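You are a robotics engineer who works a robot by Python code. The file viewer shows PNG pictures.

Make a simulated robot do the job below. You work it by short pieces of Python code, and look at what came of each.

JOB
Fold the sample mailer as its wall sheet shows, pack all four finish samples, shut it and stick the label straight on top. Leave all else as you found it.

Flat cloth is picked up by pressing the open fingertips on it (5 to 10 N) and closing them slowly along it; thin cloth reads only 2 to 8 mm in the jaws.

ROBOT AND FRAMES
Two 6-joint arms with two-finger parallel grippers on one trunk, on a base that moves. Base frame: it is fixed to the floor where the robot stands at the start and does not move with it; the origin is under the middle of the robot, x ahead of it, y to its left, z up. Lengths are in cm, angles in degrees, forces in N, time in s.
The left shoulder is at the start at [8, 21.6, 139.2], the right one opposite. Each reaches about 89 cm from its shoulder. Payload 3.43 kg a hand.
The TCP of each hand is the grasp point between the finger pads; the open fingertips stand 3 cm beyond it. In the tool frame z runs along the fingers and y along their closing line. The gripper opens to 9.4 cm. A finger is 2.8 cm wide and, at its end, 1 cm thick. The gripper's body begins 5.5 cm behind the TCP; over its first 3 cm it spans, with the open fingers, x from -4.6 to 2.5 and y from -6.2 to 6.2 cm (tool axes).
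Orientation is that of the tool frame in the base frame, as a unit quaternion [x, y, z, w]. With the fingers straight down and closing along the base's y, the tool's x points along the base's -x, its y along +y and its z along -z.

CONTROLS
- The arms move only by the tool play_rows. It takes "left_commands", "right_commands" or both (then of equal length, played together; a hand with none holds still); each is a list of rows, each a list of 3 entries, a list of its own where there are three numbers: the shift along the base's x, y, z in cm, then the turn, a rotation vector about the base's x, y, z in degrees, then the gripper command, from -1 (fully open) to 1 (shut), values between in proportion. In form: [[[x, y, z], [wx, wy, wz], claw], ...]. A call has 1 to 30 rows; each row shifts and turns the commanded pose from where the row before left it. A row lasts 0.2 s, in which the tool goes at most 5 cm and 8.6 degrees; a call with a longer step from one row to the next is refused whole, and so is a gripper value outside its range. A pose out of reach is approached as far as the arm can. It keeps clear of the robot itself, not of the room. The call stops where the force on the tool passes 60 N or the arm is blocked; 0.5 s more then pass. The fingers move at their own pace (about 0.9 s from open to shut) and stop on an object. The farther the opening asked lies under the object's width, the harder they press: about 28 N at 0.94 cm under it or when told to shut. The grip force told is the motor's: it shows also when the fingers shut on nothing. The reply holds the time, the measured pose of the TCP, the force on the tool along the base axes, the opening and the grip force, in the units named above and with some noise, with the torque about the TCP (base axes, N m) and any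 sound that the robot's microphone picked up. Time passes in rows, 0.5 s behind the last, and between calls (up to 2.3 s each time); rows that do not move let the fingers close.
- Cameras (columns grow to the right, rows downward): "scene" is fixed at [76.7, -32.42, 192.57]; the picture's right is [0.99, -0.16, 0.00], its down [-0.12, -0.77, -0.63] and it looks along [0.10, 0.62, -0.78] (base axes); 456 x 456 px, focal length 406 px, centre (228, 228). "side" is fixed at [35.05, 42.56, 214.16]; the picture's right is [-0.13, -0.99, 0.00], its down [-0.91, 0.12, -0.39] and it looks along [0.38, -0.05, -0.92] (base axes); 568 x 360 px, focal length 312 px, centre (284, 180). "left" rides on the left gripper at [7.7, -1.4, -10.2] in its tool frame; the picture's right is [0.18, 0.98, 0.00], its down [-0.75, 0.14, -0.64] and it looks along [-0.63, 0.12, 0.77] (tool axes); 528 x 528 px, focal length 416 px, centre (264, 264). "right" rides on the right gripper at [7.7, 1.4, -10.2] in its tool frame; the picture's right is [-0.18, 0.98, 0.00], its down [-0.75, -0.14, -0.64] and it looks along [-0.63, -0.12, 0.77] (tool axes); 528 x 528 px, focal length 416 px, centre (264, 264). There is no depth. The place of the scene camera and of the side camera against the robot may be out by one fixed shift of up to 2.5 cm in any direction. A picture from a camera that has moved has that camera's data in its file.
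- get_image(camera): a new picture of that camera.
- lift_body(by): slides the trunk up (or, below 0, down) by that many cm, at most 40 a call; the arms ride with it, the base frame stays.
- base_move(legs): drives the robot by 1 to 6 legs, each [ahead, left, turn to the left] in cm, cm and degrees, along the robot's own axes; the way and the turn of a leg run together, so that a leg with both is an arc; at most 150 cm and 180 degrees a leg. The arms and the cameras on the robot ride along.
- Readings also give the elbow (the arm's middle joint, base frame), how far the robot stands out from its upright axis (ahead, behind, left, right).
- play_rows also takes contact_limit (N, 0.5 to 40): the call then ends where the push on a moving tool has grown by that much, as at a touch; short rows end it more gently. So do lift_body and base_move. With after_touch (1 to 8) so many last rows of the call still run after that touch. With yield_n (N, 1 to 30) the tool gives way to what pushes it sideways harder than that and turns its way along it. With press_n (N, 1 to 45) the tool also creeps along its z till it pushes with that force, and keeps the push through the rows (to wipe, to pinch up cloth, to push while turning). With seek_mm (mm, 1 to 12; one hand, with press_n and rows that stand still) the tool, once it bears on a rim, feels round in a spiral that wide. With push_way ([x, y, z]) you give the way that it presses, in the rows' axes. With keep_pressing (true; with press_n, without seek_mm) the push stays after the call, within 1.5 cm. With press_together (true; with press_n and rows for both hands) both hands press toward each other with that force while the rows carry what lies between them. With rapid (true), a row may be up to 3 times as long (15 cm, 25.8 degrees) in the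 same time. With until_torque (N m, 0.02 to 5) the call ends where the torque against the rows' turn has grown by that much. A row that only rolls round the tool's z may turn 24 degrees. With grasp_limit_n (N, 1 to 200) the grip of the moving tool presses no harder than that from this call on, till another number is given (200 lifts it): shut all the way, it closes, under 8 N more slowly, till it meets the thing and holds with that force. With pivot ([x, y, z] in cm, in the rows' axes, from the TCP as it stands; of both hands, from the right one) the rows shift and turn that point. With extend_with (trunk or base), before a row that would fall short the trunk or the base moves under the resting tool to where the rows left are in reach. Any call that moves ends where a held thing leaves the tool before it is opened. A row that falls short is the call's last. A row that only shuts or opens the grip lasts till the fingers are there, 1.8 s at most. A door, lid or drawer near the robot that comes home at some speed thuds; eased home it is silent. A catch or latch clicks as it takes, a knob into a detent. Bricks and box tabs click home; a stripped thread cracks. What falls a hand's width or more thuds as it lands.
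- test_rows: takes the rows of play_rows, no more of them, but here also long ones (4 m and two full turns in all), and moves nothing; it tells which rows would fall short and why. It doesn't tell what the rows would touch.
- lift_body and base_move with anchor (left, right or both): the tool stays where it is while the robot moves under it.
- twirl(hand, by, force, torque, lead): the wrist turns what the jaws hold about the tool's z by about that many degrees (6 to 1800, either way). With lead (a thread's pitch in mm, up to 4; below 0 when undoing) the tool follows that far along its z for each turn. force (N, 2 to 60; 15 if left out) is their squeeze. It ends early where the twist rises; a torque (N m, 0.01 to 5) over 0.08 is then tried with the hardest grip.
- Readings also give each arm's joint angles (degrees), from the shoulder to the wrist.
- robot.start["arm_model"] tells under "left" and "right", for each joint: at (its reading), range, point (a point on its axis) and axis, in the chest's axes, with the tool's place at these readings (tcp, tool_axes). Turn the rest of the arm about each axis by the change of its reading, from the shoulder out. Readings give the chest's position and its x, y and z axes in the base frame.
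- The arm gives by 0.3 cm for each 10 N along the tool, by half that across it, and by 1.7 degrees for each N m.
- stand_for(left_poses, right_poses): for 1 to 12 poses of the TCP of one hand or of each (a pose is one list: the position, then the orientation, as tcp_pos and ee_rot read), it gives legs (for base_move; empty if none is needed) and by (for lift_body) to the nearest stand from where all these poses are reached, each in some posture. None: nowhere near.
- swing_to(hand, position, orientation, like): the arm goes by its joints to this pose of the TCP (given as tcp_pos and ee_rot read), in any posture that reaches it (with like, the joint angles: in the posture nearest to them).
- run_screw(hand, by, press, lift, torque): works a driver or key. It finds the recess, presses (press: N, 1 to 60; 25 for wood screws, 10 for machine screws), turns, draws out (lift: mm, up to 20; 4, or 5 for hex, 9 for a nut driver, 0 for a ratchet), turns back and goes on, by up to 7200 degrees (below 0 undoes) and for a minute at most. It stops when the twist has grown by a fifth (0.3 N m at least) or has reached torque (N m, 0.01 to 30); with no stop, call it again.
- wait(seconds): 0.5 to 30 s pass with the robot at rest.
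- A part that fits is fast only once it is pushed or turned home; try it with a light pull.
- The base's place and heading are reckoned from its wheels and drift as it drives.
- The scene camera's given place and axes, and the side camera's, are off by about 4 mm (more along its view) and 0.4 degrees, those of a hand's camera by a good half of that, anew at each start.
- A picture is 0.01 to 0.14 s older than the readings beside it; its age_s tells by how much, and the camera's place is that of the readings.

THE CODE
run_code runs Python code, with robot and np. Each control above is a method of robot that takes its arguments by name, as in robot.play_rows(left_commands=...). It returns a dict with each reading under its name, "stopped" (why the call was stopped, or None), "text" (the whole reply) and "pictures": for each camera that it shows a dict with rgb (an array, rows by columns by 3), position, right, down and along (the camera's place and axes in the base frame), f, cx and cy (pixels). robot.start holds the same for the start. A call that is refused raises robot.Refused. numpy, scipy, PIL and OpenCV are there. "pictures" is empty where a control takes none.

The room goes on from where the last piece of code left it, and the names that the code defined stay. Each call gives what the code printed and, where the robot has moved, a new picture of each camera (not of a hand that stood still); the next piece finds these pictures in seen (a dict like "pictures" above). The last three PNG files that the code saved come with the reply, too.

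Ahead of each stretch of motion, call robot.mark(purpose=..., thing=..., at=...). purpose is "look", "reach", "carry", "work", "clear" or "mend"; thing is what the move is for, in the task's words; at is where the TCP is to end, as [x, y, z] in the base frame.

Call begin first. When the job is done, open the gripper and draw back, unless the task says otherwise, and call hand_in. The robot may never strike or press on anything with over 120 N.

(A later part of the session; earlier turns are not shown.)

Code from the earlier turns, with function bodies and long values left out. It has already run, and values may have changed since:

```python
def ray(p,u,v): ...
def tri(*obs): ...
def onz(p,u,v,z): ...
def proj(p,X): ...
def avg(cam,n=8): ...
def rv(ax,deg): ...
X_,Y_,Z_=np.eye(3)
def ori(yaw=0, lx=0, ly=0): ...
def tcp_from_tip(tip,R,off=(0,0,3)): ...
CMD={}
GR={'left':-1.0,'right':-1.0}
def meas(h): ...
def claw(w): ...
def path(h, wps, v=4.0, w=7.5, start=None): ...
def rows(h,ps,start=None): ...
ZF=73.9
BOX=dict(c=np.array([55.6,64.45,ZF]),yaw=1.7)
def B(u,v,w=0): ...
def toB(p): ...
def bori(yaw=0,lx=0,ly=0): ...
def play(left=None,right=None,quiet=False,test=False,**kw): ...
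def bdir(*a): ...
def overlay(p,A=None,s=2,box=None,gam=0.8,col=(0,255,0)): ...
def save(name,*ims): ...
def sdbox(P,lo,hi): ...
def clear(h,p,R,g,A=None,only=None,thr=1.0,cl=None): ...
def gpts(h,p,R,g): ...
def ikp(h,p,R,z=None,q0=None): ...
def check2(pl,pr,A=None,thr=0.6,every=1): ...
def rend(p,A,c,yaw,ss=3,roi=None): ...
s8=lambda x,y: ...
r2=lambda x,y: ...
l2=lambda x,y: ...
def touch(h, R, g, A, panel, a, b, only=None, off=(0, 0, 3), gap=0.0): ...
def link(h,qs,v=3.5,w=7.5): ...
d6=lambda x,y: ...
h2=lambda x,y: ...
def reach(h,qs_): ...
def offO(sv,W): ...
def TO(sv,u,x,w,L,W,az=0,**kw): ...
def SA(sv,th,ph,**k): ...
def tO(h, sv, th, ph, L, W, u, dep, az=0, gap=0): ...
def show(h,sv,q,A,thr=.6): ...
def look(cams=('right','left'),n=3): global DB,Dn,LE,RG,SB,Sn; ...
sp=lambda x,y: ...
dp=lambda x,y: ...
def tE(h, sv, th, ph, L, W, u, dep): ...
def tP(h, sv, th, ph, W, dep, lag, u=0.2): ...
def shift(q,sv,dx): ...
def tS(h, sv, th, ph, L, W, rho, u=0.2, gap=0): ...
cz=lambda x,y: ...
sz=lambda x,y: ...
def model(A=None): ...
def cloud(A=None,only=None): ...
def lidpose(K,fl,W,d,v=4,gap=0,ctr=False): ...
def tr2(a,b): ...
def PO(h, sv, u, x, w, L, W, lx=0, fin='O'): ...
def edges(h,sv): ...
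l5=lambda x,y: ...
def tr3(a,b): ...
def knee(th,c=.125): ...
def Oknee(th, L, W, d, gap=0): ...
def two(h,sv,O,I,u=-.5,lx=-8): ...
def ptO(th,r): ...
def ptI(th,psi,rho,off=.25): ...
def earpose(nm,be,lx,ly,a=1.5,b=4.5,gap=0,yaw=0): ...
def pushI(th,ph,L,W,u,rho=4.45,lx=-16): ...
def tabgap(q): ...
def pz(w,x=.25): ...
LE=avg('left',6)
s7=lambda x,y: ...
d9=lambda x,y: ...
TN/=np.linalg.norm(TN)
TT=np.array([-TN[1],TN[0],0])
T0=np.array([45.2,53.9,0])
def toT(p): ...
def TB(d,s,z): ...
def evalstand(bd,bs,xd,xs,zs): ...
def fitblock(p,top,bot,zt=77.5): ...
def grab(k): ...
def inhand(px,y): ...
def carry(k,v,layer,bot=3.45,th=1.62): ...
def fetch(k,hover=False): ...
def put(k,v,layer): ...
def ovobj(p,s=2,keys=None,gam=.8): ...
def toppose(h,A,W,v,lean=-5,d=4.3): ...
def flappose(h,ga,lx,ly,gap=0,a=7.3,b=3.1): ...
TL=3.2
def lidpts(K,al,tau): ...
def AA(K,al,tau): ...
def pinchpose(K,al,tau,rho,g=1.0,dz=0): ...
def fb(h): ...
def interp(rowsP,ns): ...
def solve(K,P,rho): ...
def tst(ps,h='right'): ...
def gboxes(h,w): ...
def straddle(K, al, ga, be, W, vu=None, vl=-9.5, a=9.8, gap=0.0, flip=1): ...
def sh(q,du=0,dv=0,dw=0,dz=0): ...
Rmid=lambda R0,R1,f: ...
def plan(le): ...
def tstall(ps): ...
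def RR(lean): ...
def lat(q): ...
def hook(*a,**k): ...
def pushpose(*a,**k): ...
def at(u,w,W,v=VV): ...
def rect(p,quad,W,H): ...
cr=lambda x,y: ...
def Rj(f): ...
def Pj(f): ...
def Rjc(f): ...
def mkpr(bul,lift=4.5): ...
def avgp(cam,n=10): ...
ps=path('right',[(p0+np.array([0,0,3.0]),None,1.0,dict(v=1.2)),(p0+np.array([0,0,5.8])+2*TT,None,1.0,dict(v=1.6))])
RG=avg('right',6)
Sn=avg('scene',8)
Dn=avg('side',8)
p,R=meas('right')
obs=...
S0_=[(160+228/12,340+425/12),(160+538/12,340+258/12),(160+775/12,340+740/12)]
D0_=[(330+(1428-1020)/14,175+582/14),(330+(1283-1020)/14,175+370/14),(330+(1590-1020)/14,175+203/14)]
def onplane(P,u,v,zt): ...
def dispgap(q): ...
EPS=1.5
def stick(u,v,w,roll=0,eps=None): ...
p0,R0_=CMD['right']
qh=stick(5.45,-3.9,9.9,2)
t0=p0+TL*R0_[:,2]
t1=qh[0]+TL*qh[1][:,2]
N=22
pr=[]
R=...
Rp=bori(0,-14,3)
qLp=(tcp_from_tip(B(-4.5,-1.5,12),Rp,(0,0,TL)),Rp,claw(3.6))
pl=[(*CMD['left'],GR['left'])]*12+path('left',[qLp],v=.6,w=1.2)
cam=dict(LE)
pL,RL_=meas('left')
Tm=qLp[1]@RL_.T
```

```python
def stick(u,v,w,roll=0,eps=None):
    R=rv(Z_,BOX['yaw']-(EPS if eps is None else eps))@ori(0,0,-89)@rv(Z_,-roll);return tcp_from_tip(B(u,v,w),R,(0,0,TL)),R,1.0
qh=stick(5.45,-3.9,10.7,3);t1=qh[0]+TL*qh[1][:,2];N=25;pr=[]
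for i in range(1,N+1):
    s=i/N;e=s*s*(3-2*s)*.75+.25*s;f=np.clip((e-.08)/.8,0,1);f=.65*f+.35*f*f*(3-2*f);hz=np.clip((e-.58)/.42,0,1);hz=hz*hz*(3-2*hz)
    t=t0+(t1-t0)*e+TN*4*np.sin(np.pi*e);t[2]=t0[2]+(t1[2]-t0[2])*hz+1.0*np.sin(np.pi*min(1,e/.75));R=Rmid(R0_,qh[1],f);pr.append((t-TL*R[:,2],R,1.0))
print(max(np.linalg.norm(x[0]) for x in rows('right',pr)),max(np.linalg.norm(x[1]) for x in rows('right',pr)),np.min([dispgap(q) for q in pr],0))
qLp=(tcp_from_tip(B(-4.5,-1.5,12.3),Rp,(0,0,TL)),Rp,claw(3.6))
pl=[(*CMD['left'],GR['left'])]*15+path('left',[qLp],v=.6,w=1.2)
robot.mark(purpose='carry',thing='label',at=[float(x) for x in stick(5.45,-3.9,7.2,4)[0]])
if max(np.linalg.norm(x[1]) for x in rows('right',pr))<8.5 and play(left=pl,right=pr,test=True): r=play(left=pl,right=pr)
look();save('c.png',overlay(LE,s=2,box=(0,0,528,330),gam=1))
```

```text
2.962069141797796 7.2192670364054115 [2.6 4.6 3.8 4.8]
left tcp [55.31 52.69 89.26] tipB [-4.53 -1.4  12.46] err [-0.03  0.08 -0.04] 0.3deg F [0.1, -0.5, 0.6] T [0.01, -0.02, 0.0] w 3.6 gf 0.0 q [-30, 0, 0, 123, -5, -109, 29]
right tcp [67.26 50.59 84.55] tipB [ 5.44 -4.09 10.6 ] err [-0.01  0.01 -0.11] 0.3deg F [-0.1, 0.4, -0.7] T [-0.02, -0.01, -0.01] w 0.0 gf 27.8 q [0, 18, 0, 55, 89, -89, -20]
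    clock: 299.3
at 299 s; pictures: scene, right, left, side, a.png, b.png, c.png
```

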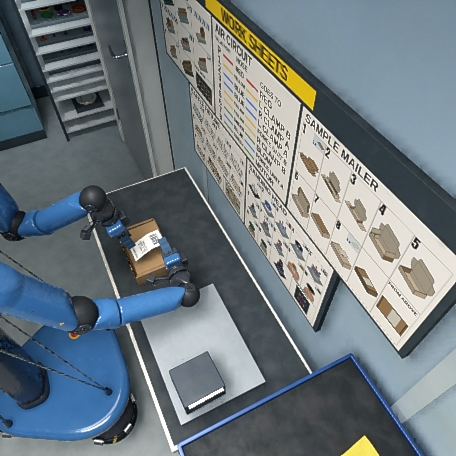

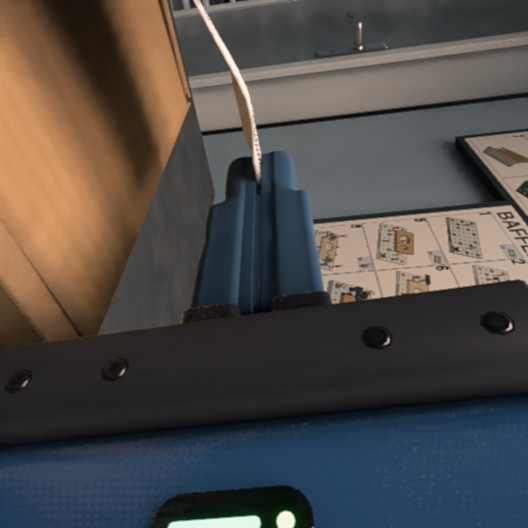

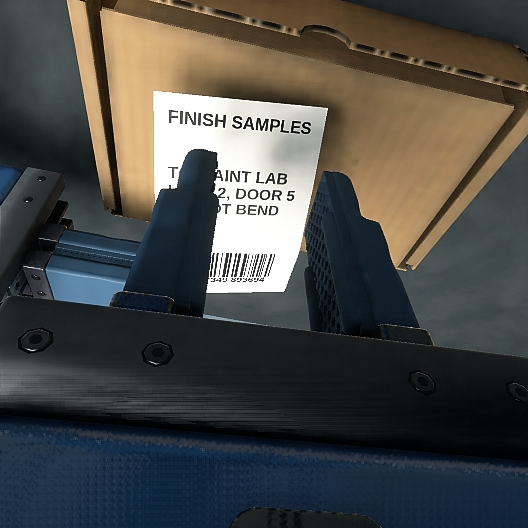

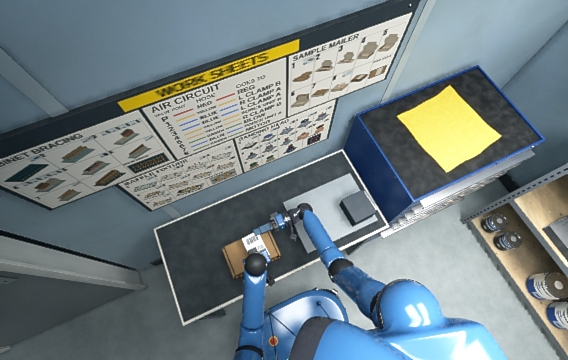

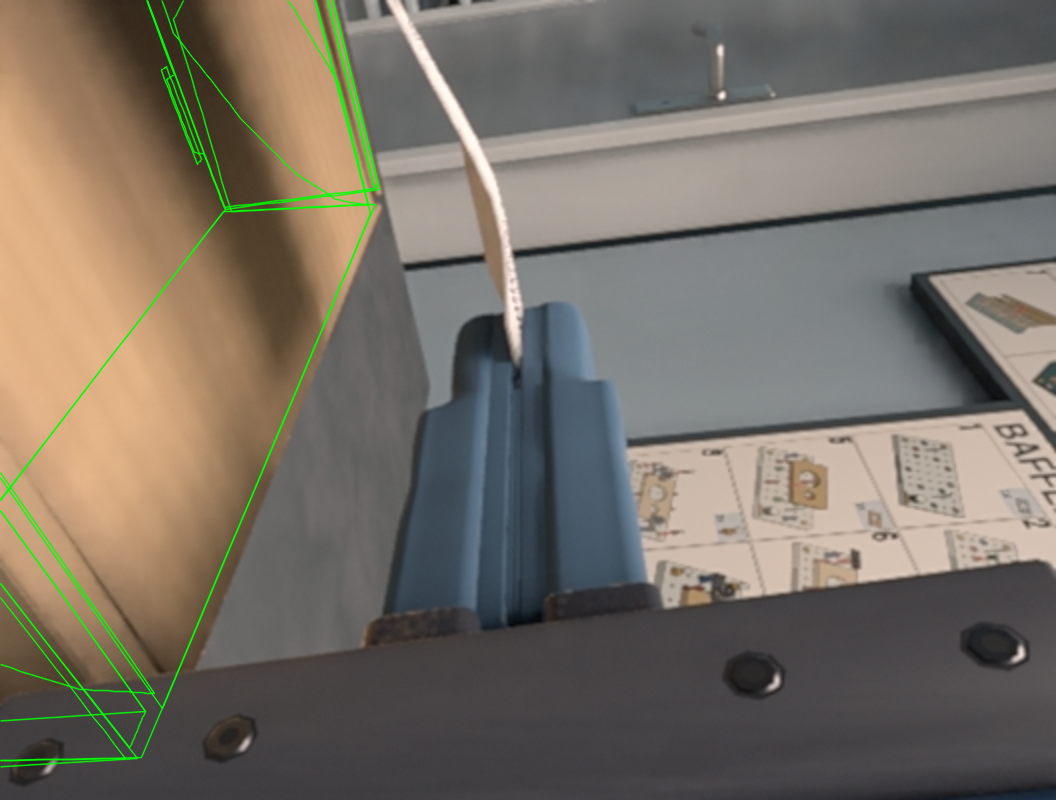

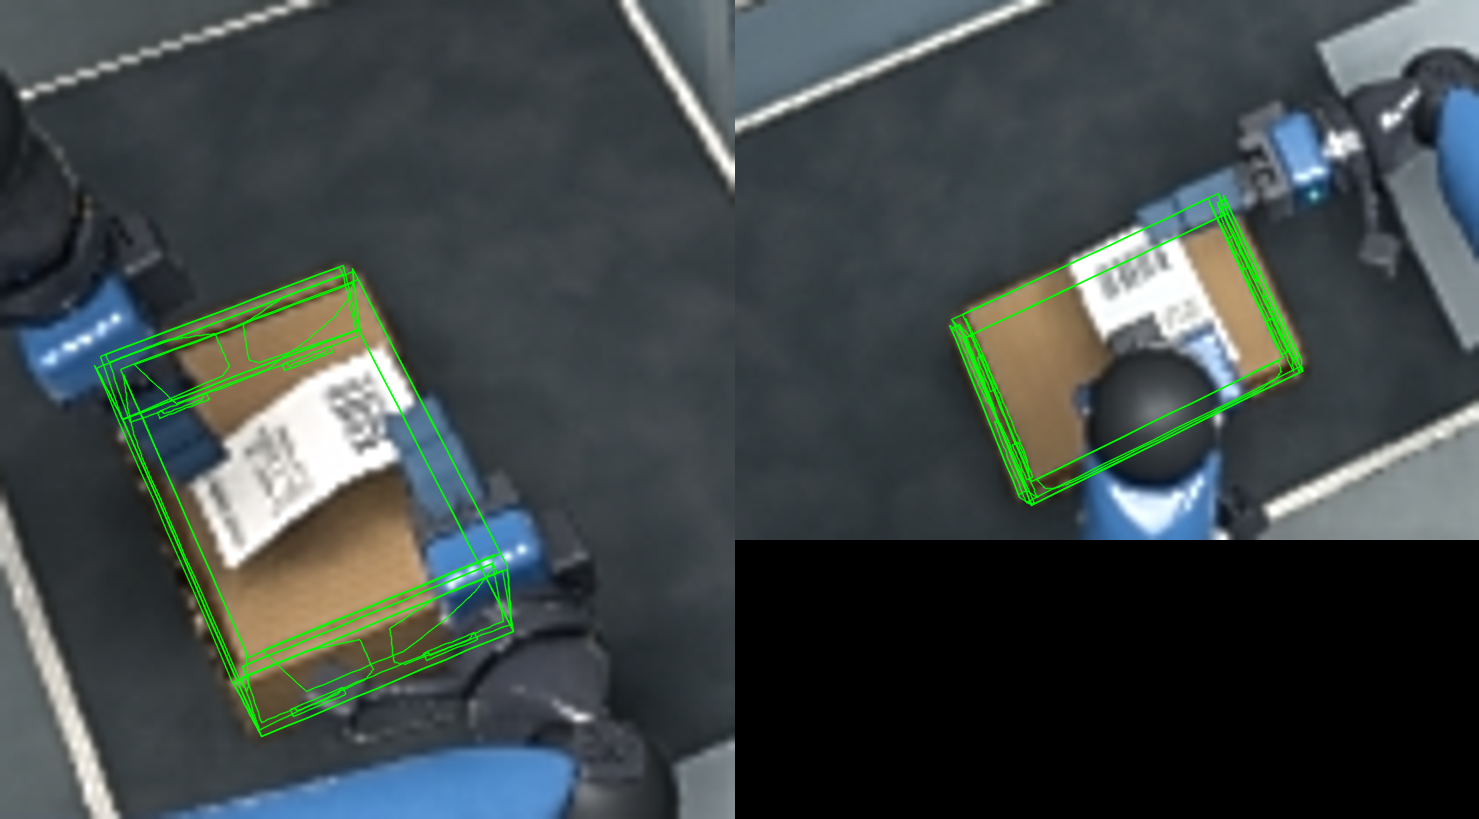

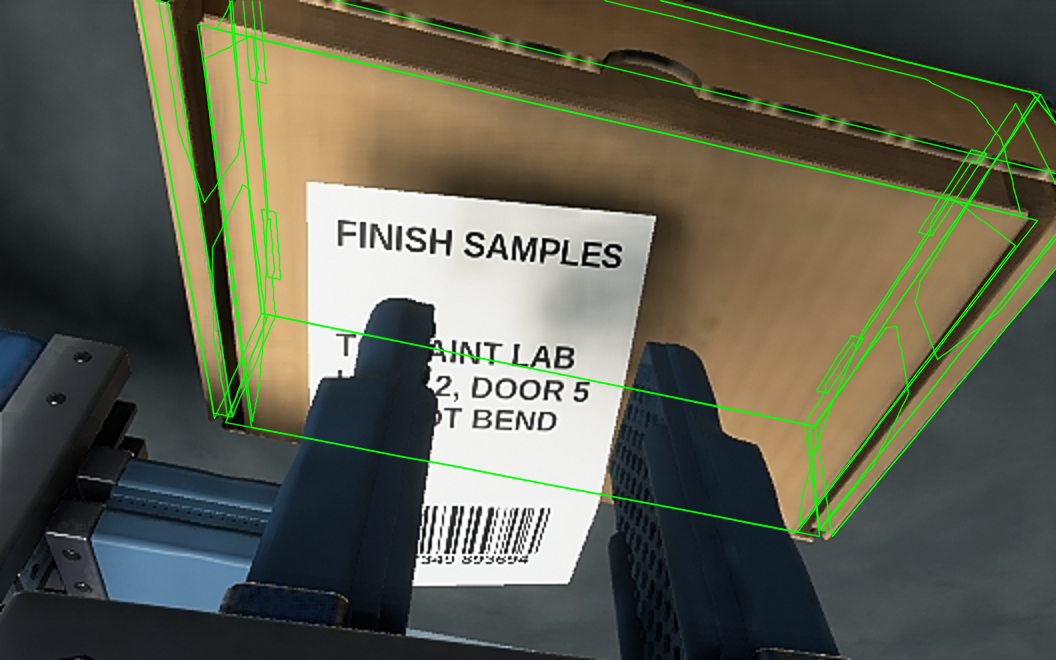

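```python
LE=avg('left',6);Sn=avg('scene',12);Dn=avg('side',12)
def crop(p,x,y,r=16,s=12,gam=.8): return overlay(p,False,s=s,box=(x-r,y-r,x+r,y+r),gam=gam)
save('a.png',crop(LE,102,16),crop(LE,512,107),crop(LE,125,212),crop(LE,398,265))
save('c.png',crop(LE,154,92),crop(LE,328,108),crop(LE,285,291),crop(LE,301,36))
save('b.png',overlay(Sn,False,s=14,box=(115,212,185,288),gam=1.2),overlay(Dn,False,s=14,box=(220,220,290,290),gam=1.2))
```

```text
at 299 s; pictures: a.png, c.png, b.png
```

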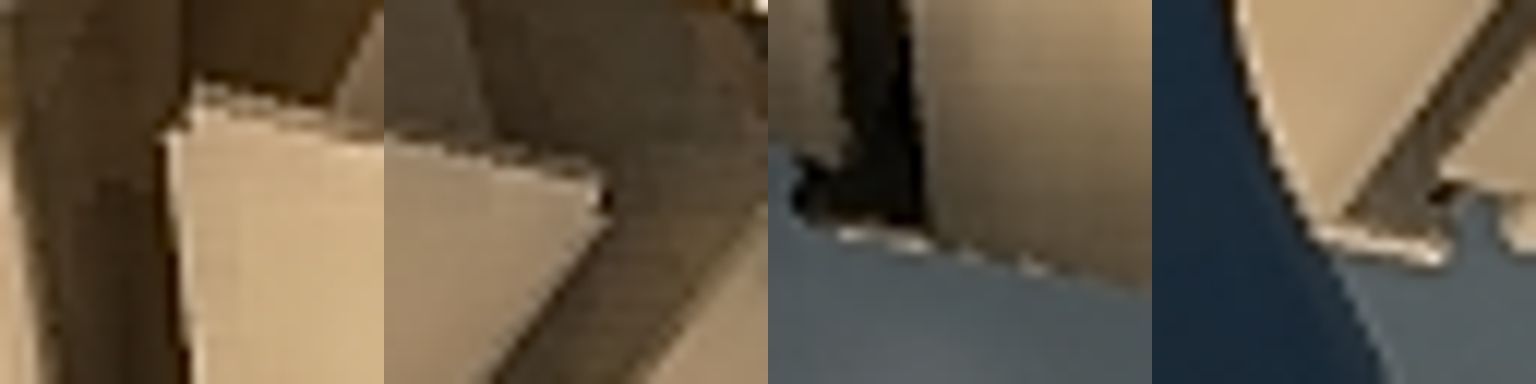

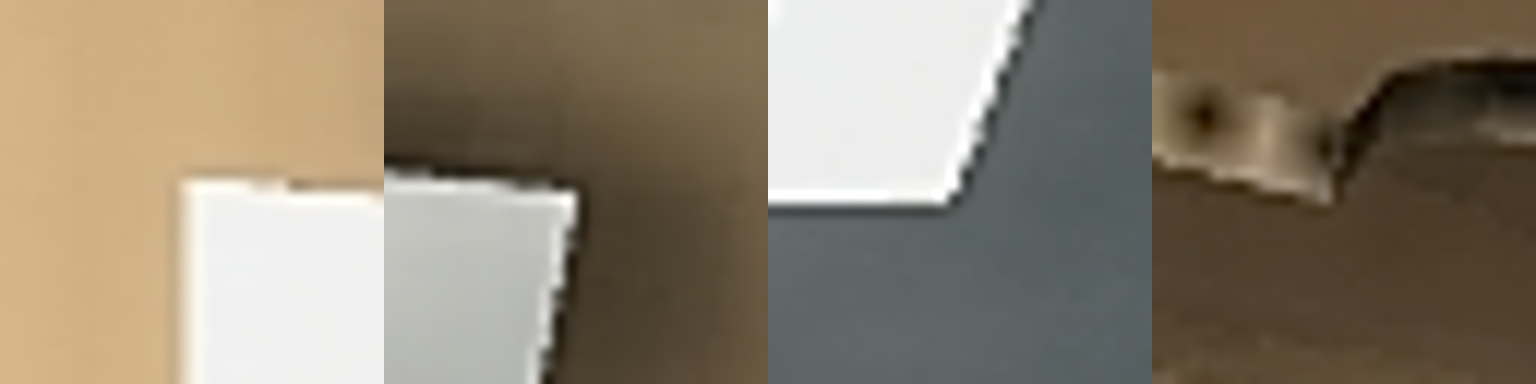

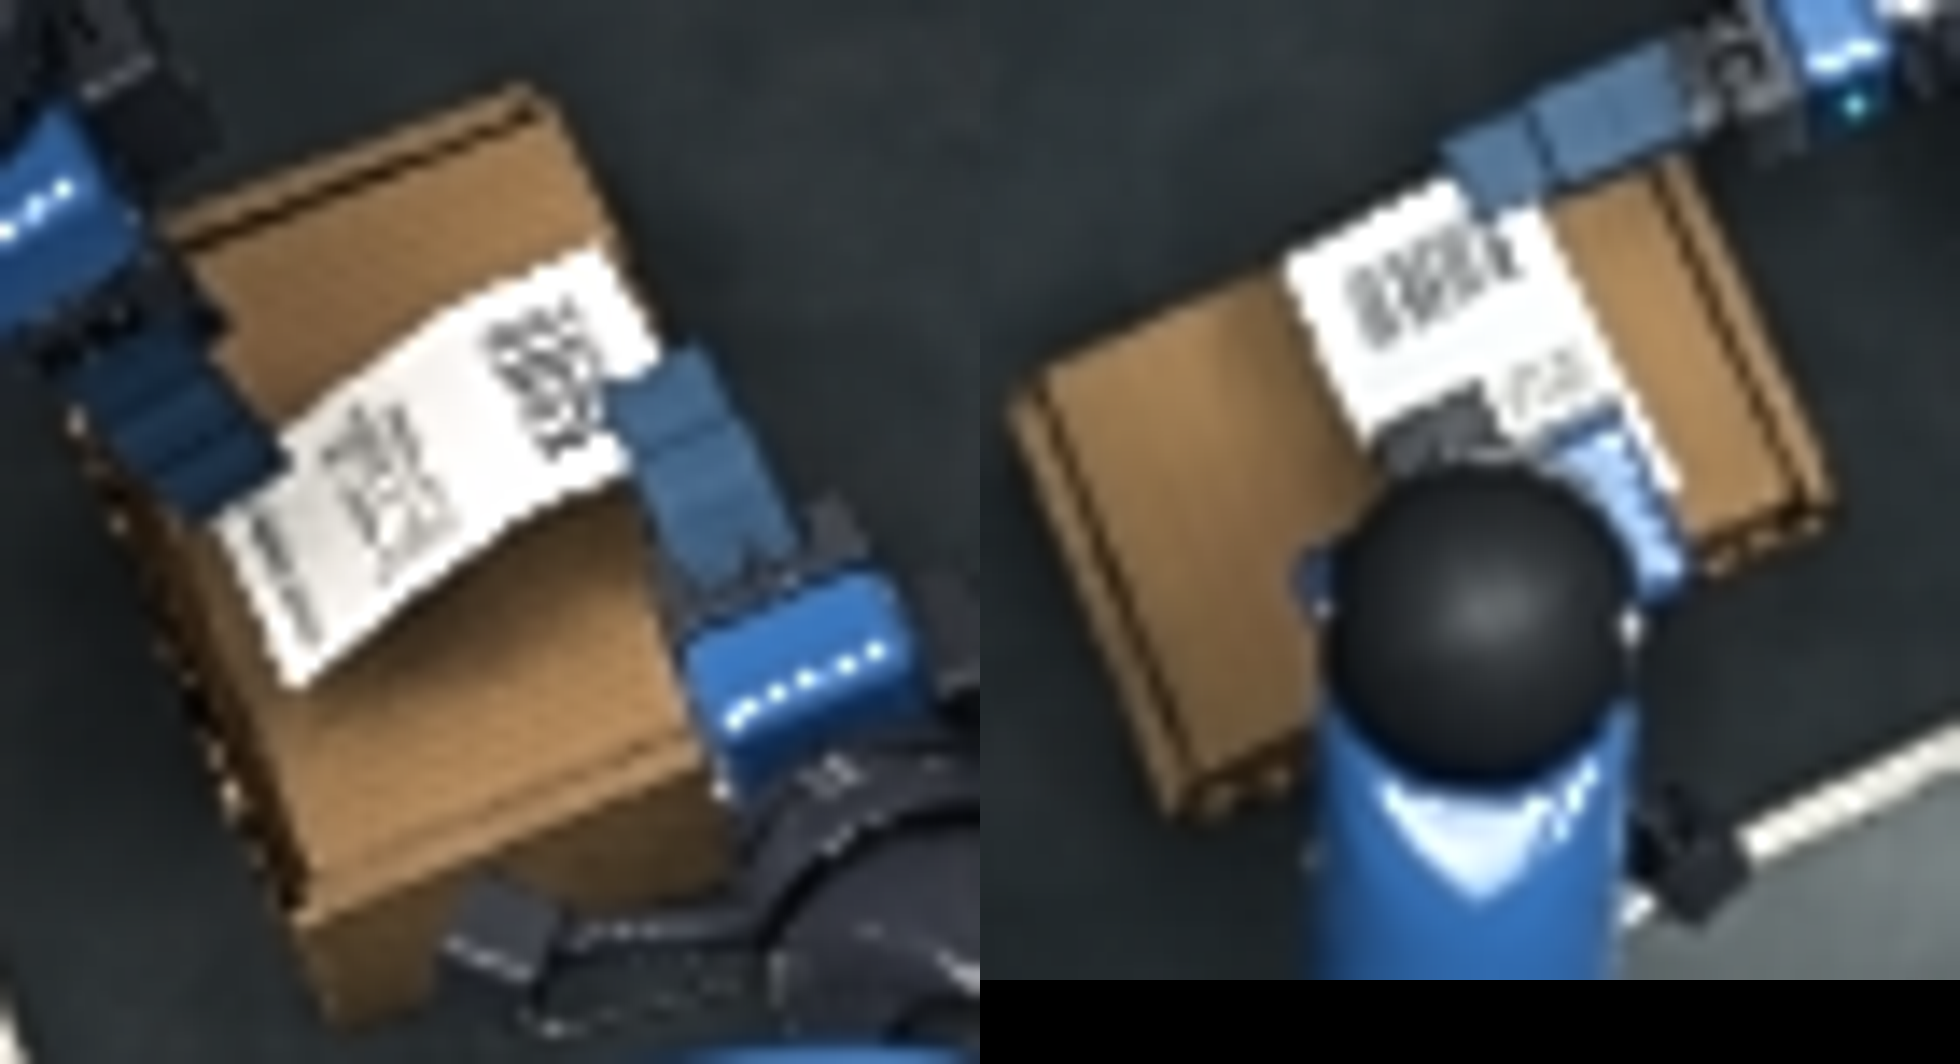

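```python
lidpx={'FR':(100.0,11.0),'FL':(515.0,108.7),'BR':(122.3,215.6),'BL':(396.4,267.7)}
for wz in(4.9,5.15): print(wz,{k:toB(onz(LE,*v,ZF+wz))[:2].round(2).tolist() for k,v in lidpx.items()})
fn,e=tri((LE,153.2,90.8),(Sn,135.9,261.4));print('far-near',toB(fn).round(2),np.round(e,2))
ef,e=tri((LE,284.2,292.1),(Sn,157.7,229.4),(Dn,241.6,238.4));print('end-far',toB(ef).round(2),np.round(e,2))
ef2,e=tri((LE,284.2,292.1),(Sn,157.7,229.4));print('end-far',toB(ef2).round(2),np.round(e,2))
for wz in(5.2,5.6,6,6.4,6.8):
    X=onz(LE,328.3,108.0,ZF+wz);d=toB(X)-toB(fn);print(wz,toB(X).round(2),'width %.2f yaw %.1f'%(np.linalg.norm(d),np.degrees(np.arctan2(-d[0],d[1]))))
p,R=meas('right');print('pinched corner',toB(p+R@[-.5,0,1.4]).round(2),'end-far tool',((ef-p)@R).round(2),'far-near tool',((fn-p)@R).round(2))
print('scene lid corners',[toB(onz(Sn,115+x/14,212+y/14,ZF+5.1))[:2].round(2).tolist() for x,y in[(190,258),(540,118),(308,880)]],'side',[toB(onz(Dn,220+(x-980)/14,220+y/14,ZF+5.1))[:2].round(2).tolist() for x,y in[(1048,378),(1200,785),(1800,495)]])
```

```text
4.9 {'FR': [-5.9, -9.63], 'FL': [-5.85, 9.55], 'BR': [7.33, -9.93], 'BL': [7.31, 9.69]}
5.15 {'FR': [-6.02, -9.53], 'FL': [-5.98, 9.38], 'BR': [7.03, -9.83], 'BL': [7.0, 9.53]}
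far-near [-5.03 -6.67  8.09] [0.21 0.21]
end-far [5.84 1.25 9.64] [0.13 0.12 0.16]
end-far [5.76 1.3  9.63] [0.09 0.09]
5.2 [-3.99  1.06  5.2 ] width 8.33 yaw -7.7
5.6 [-4.24  0.99  5.6 ] width 8.10 yaw -5.9
6 [-4.48  0.91  6.  ] width 7.89 yaw -4.1
6.4 [-4.73  0.84  6.4 ] width 7.71 yaw -2.3
6.8 [-4.98  0.76  6.8 ] width 7.55 yaw -0.4
pinched corner [ 5.9  -5.7  10.66] end-far tool [-0.22 -0.89  8.36] far-near tool [10.53 -1.95  0.2 ]
scene lid corners [[-2.94, 9.18], [6.63, 9.44], [-6.45, -9.89]] side [[6.85, 9.21], [-6.28, 9.62], [-6.44, -10.0]]
at 299 s; pictures: none, as the robot has not moved
```

```python
def vp(l1,l2):
    n=[np.cross(ray(LE,*a)[1],ray(LE,*b)[1]) for a,b in(l1,l2)];d=np.cross(*n);d=rv(Z_,-BOX['yaw'])@d/np.linalg.norm(d);d*=np.sign(d[1]);return 'yaw %.1f slope %.1f'%(np.degrees(np.arctan2(-d[0],d[1])),np.degrees(np.arcsin(d[2])))
print(vp(((153.2,90.8),(328.3,108.0)),((208,292.7),(284.2,292.1))))
LE1=LE;p1,R1_=meas('right')
q=stick(5.25,-3.15,9.3,3)
ps=path('right',[q],v=.5)
r=play(right=ps)
LE=avg('left',6);RG=avg('right',4);Sn=avg('scene',12)
save('a.png',overlay(LE,False,s=3,box=(60,0,528,330),gam=1));save('c.png',crop(LE,170,80,24,10),crop(LE,335,97,24,10),crop(LE,295,282,24,10));save('b.png',overlay(Sn,False,s=10,box=(115,212,185,288),gam=1.2),overlay(RG,False,s=2,box=(0,0,528,380),gam=.9))
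```

```text
yaw -0.6 slope -12.7
right tcp [66.74 51.18 83.25] tipB [ 5.13 -3.37  9.3 ] err [-0.1  -0.05 -0.01] 0.3deg F [-0.8, 0.1, 0.8] T [0.0, 0.01, 0.01] w 0.0 gf 27.7 q [-1, 19, 0, 51, 90, -88, -23]
    clock: 300.5
at 300 s; pictures: scene, right, side, a.png, c.png, b.png
```

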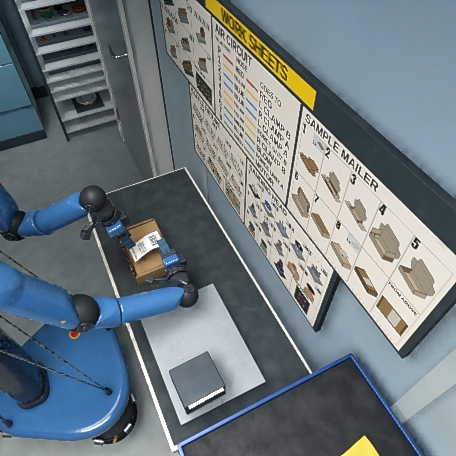

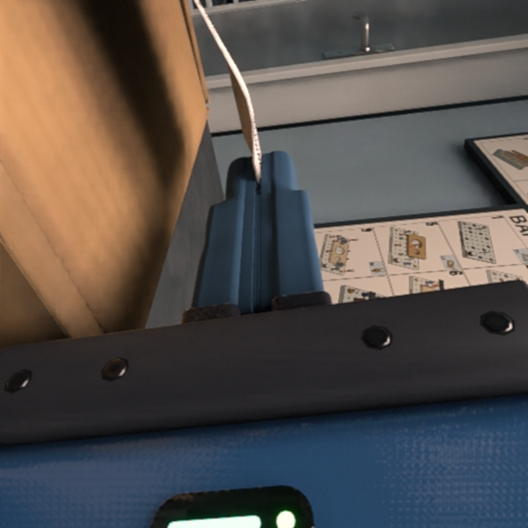

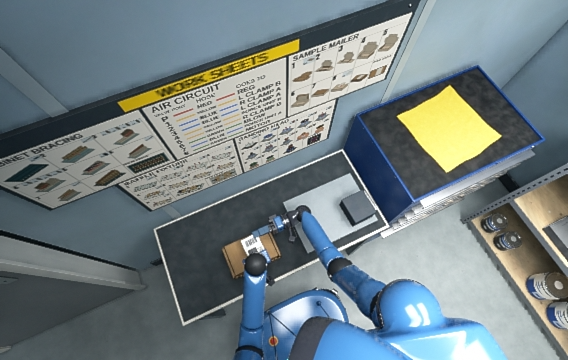

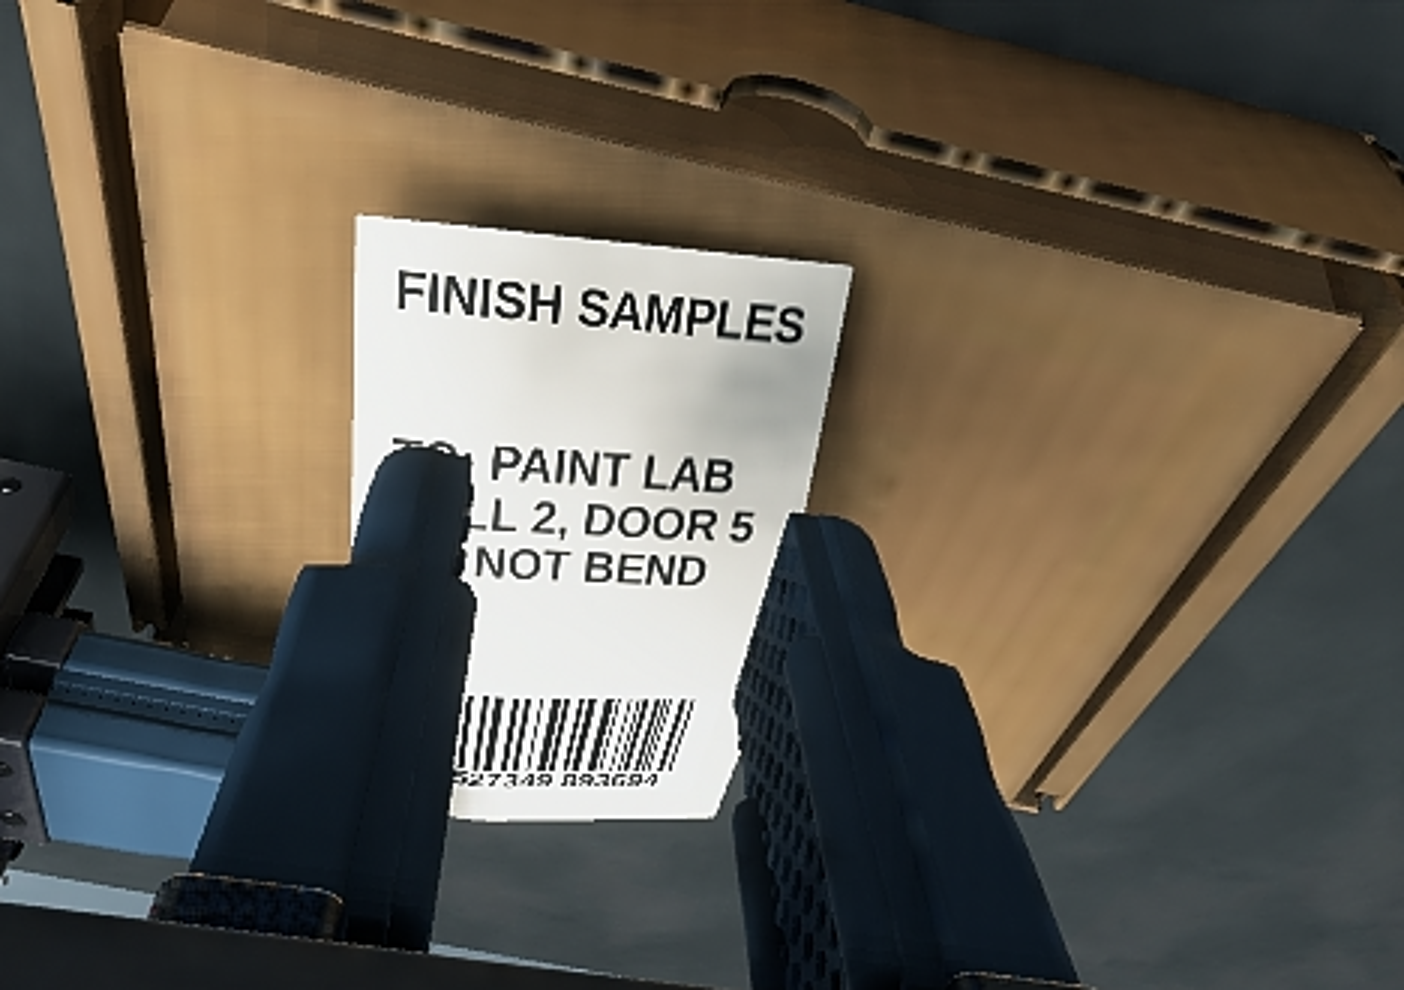

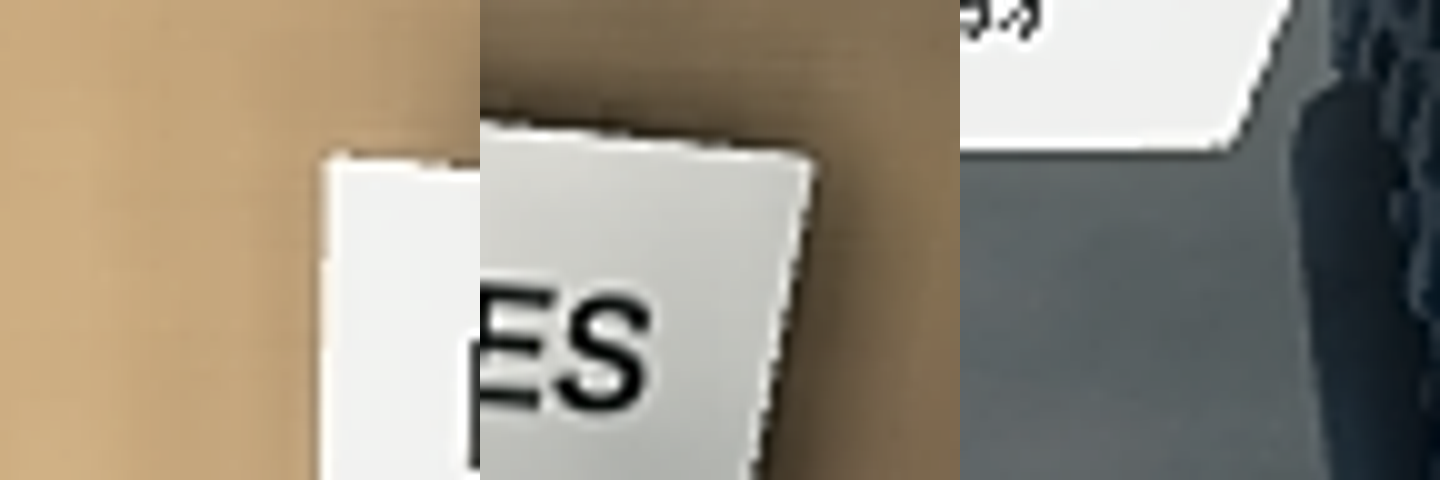

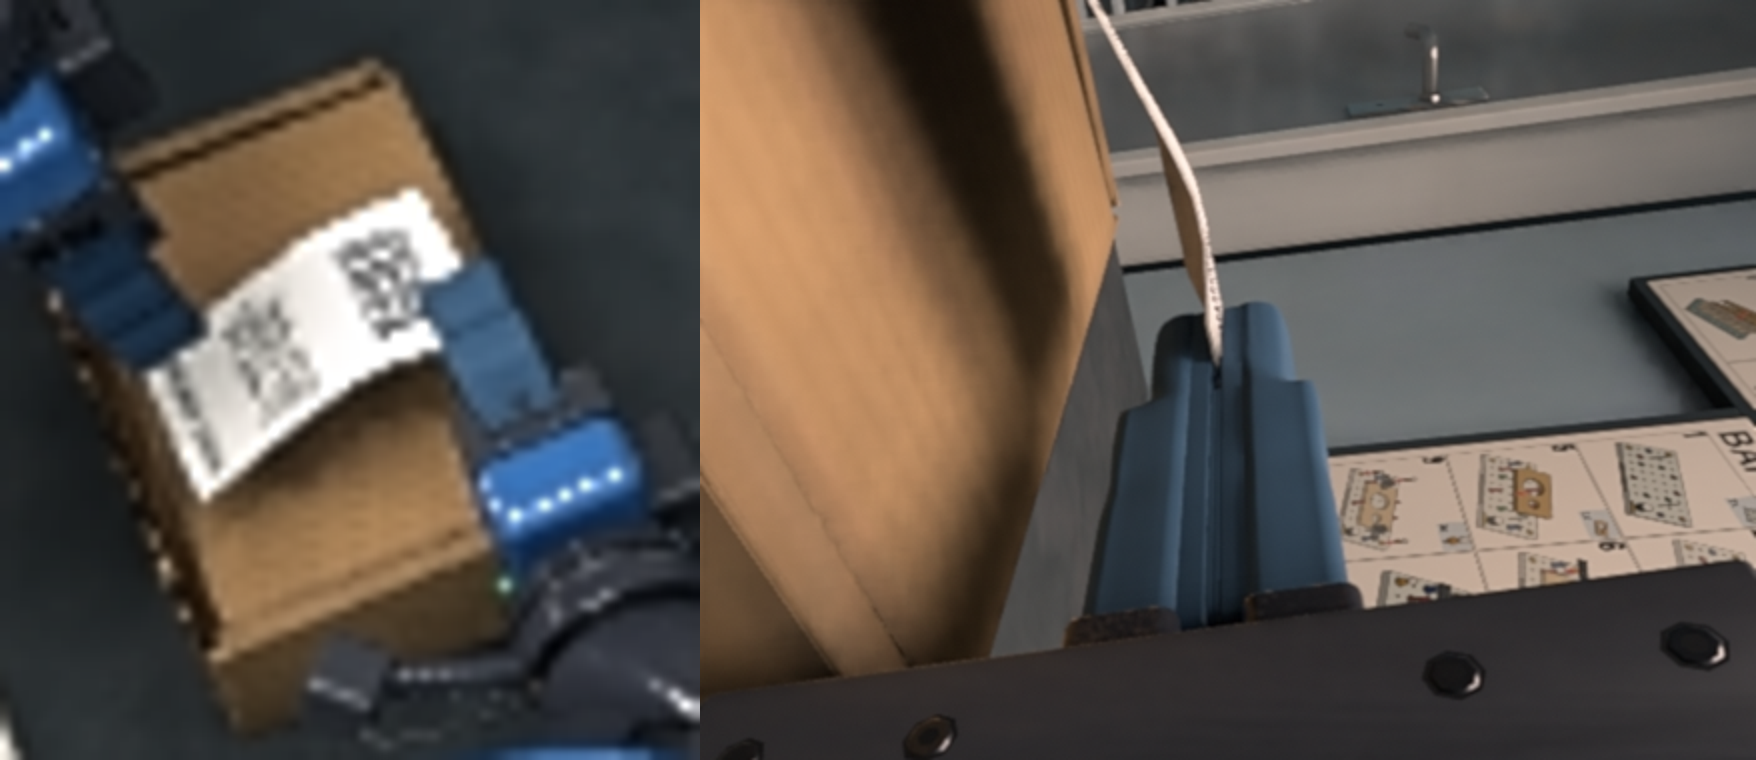

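```python
print({k:toB(onz(LE,*v,ZF+5.12))[:2].round(2).tolist() for k,v in lidpx.items()})
fn,e=tri((LE,178.7,71.3),(Sn,115+20.3,212+50.2));print('far-near',toB(fn).round(2),np.round(e,2))
Lv=dict(LE);Lv['position']=np.array(LE['position'])+np.array(bdir(-.22,.74,-1.37))
for a,b in(((153.2,90.8),(178.7,71.3)),((328.3,108.0),(344.7,88.8))): print('by motion',toB(tri((Lv,*a),(LE,*b))[0]).round(2))
for wn in(6.5,6.8,7.1):
    A_=toB(onz(LE,178.7,71.3,ZF+wn))
    for dw in(1.2,1.6):
        X=toB(onz(LE,344.7,88.8,ZF+wn-dw));d=X-A_;print(A_.round(2),X.round(2),'width %.2f yaw %.1f'%(np.linalg.norm(d),np.degrees(np.arctan2(-d[0],d[1]))))
```

```text
{'FR': [-6.01, -9.54], 'FL': [-5.97, 9.41], 'BR': [7.06, -9.84], 'BL': [7.03, 9.55]}
far-near [-5.25 -5.92  6.71] [0.17 0.17]
by motion [-5.24 -5.79  6.99]
by motion [-5.32  1.45  5.6 ]
[-4.95 -5.9   6.5 ] [-5.18  1.48  5.3 ] width 7.48 yaw 1.8
[-4.95 -5.9   6.5 ] [-4.95  1.56  4.9 ] width 7.63 yaw 0.0
[-5.13 -5.83  6.8 ] [-5.34  1.42  5.6 ] width 7.35 yaw 1.7
[-5.13 -5.83  6.8 ] [-5.12  1.5   5.2 ] width 7.51 yaw -0.1
[-5.31 -5.77  7.1 ] [-5.51  1.35  5.9 ] width 7.23 yaw 1.6
[-5.31 -5.77  7.1 ] [-5.29  1.44  5.5 ] width 7.38 yaw -0.2
at 300 s; pictures: none, as the robot has not moved
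```

```python
q=stick(5.45,-3.4,7.3,3);print(dispgap(q),clear('right',*q,thr=1.2)[:4])
robot.mark(purpose='carry',thing='label',at=[float(x) for x in q[0]])
r=play(right=path('right',[q],v=.45),contact_limit=5)
LE=avg('left',6);RG=avg('right',4);Sn=avg('scene',12)
save('a.png',overlay(LE,False,s=3,box=(60,0,528,330),gam=1));save('b.png',overlay(Sn,False,s=10,box=(115,212,185,288),gam=1.2),overlay(RG,False,s=2,box=(0,0,528,380),gam=.9))
```

```text
[14.4, 35.7, 1.0, 1.4] [(0.54, 'TR', 'fm2'), (0.67, 'IR', 'fm2'), (0.68, 'SR', 'fm2'), (0.69, 'LID', 'fm2')]
right tcp [67.06 50.99 81.36] tipB [ 5.37 -3.65  7.4 ] err [-0.05 -0.07  0.1 ] 0.4deg F [-0.2, -0.4, -0.1] T [0.02, 0.02, -0.01] w 0.0 gf 28.2 q [-1, 22, 0, 42, 90, -88, -30]
    clock: 301.9
at 302 s; pictures: scene, right, side, a.png, b.png
```

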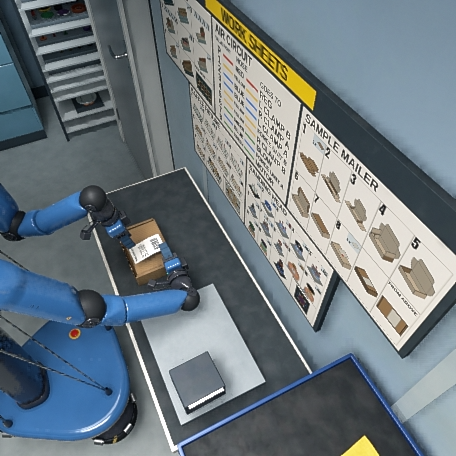

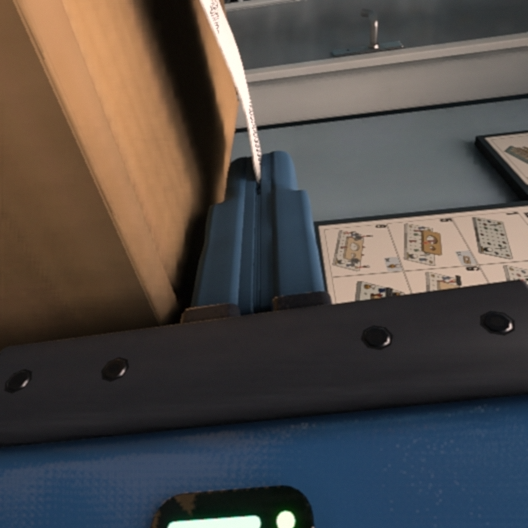

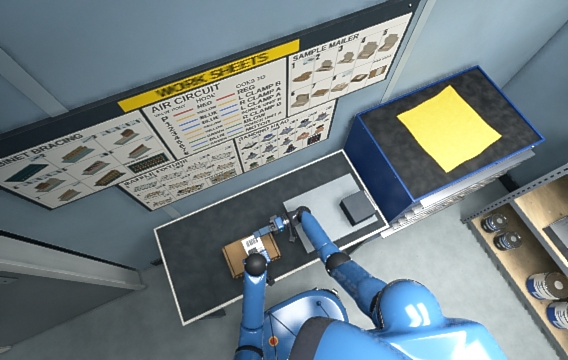

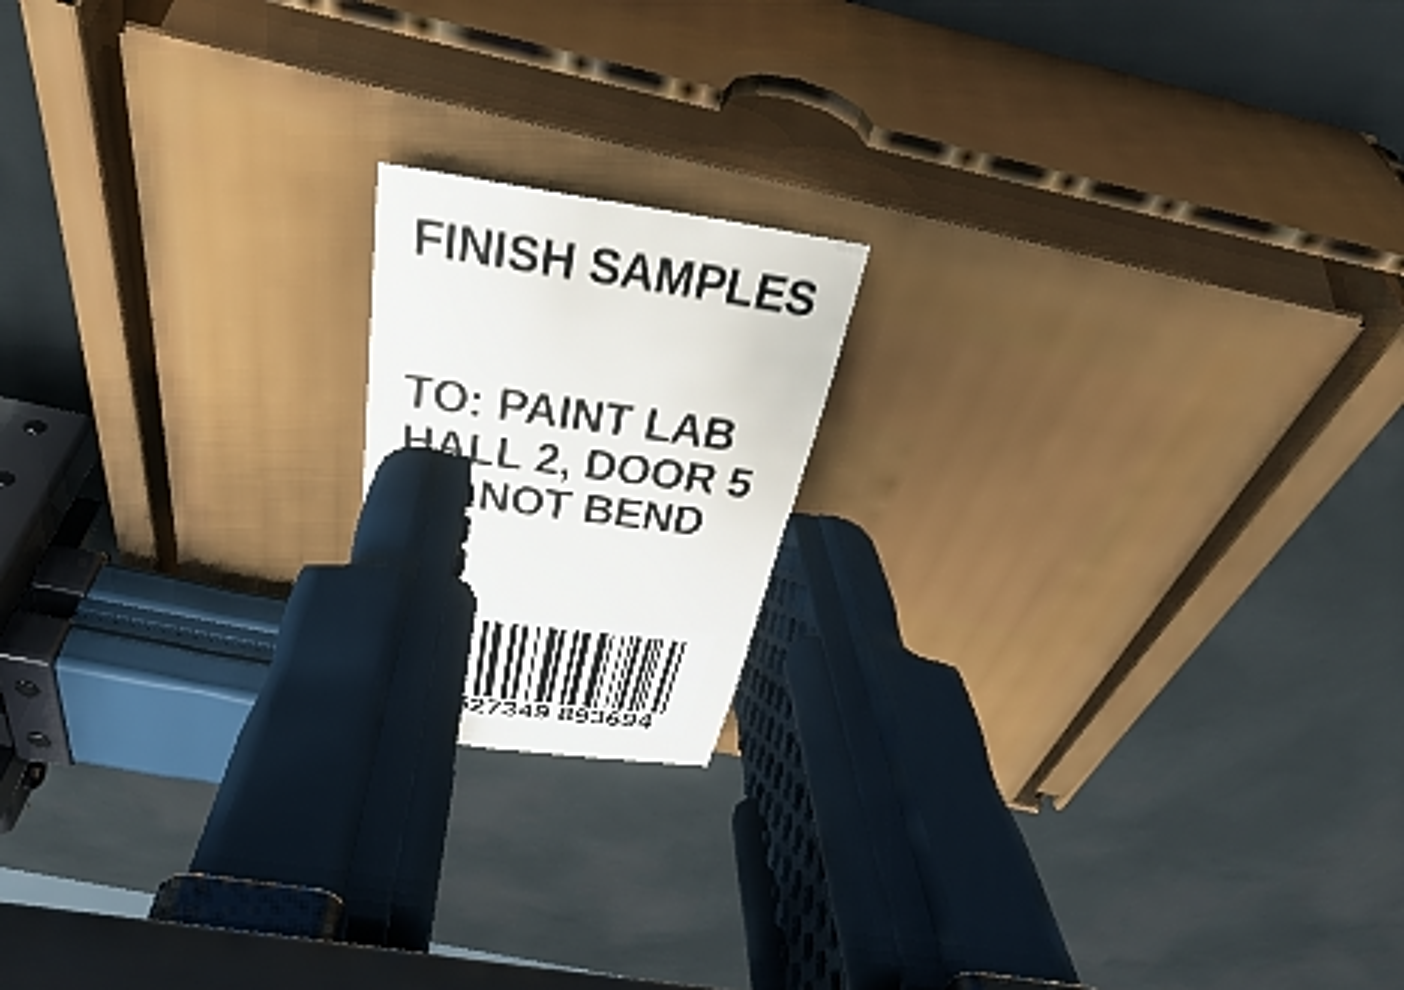

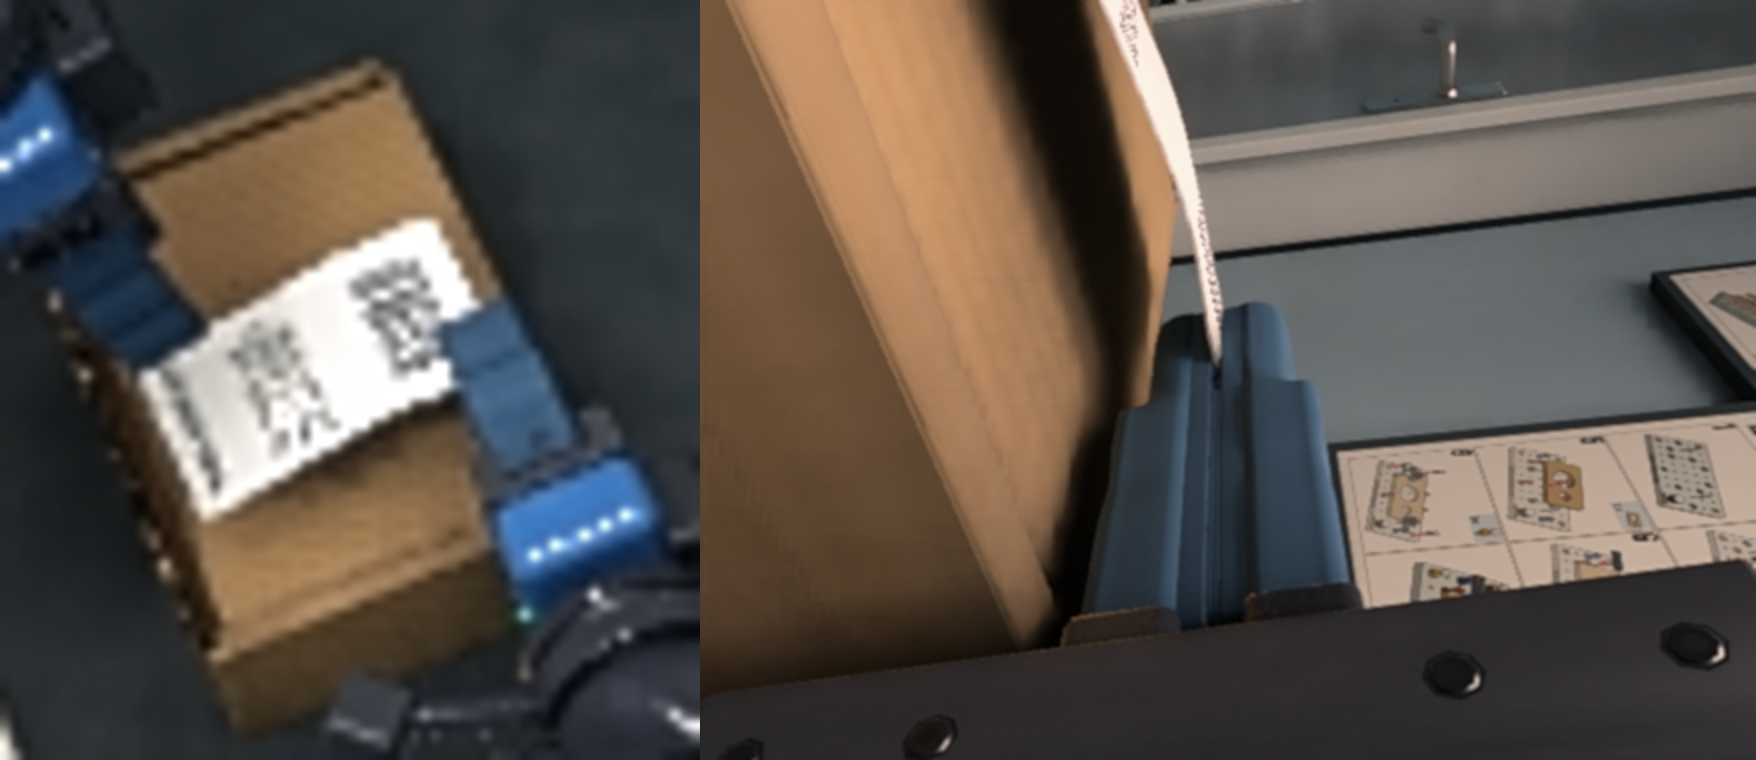

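```python
print({k:toB(onz(LE,*v,ZF+5.12))[:2].round(2).tolist() for k,v in lidpx.items()})
save('c.png',crop(LE,186,54,16,12),crop(LE,350,82,16,12),crop(LE,296,255,16,12))
ff=toB(onz(LE,350.0,82.0,ZF+5.1));print('far-far',ff.round(2))
for wn in(5.1,5.4,5.7,6.0):
    A_=toB(onz(LE,186.3,53.7,ZF+wn));d=ff-A_;print(A_.round(2),'width %.2f yaw %.1f'%(np.linalg.norm(d),np.degrees(np.arctan2(-d[0],d[1]))))
print(vp(((186.3,53.7),(350,82)),((213.3,248.3),(296,255.7))))
ef,e=tri((LE,296,255.7),(Sn,115+43.3,212+21.6));d=toB(ef)-ff;print('end-far',toB(ef).round(2),np.round(e,2),'side yaw %.1f'%np.degrees(np.arctan2(d[1],d[0])),np.linalg.norm(d))
print(toB(tri((LE,186.3,53.7),(Sn,115+20.3,212+52.4))[0]).round(2))
```

```text
{'FR': [-6.01, -9.54], 'FL': [-5.97, 9.41], 'BR': [7.06, -9.84], 'BL': [7.04, 9.55]}
far-far [-5.43  1.65  5.1 ]
[-5.01 -5.86  5.1 ] width 7.52 yaw 3.2
[-5.18 -5.8   5.4 ] width 7.46 yaw 1.9
[-5.35 -5.74  5.7 ] width 7.42 yaw 0.7
[-5.52 -5.69  6.  ] width 7.39 yaw -0.6
yaw -1.1 slope -7.8
end-far [5.77 1.88 6.65] [0.12 0.12] side yaw 1.2 11.314077140616513
[-5.44 -5.86  5.49]
at 302 s; pictures: c.png
```

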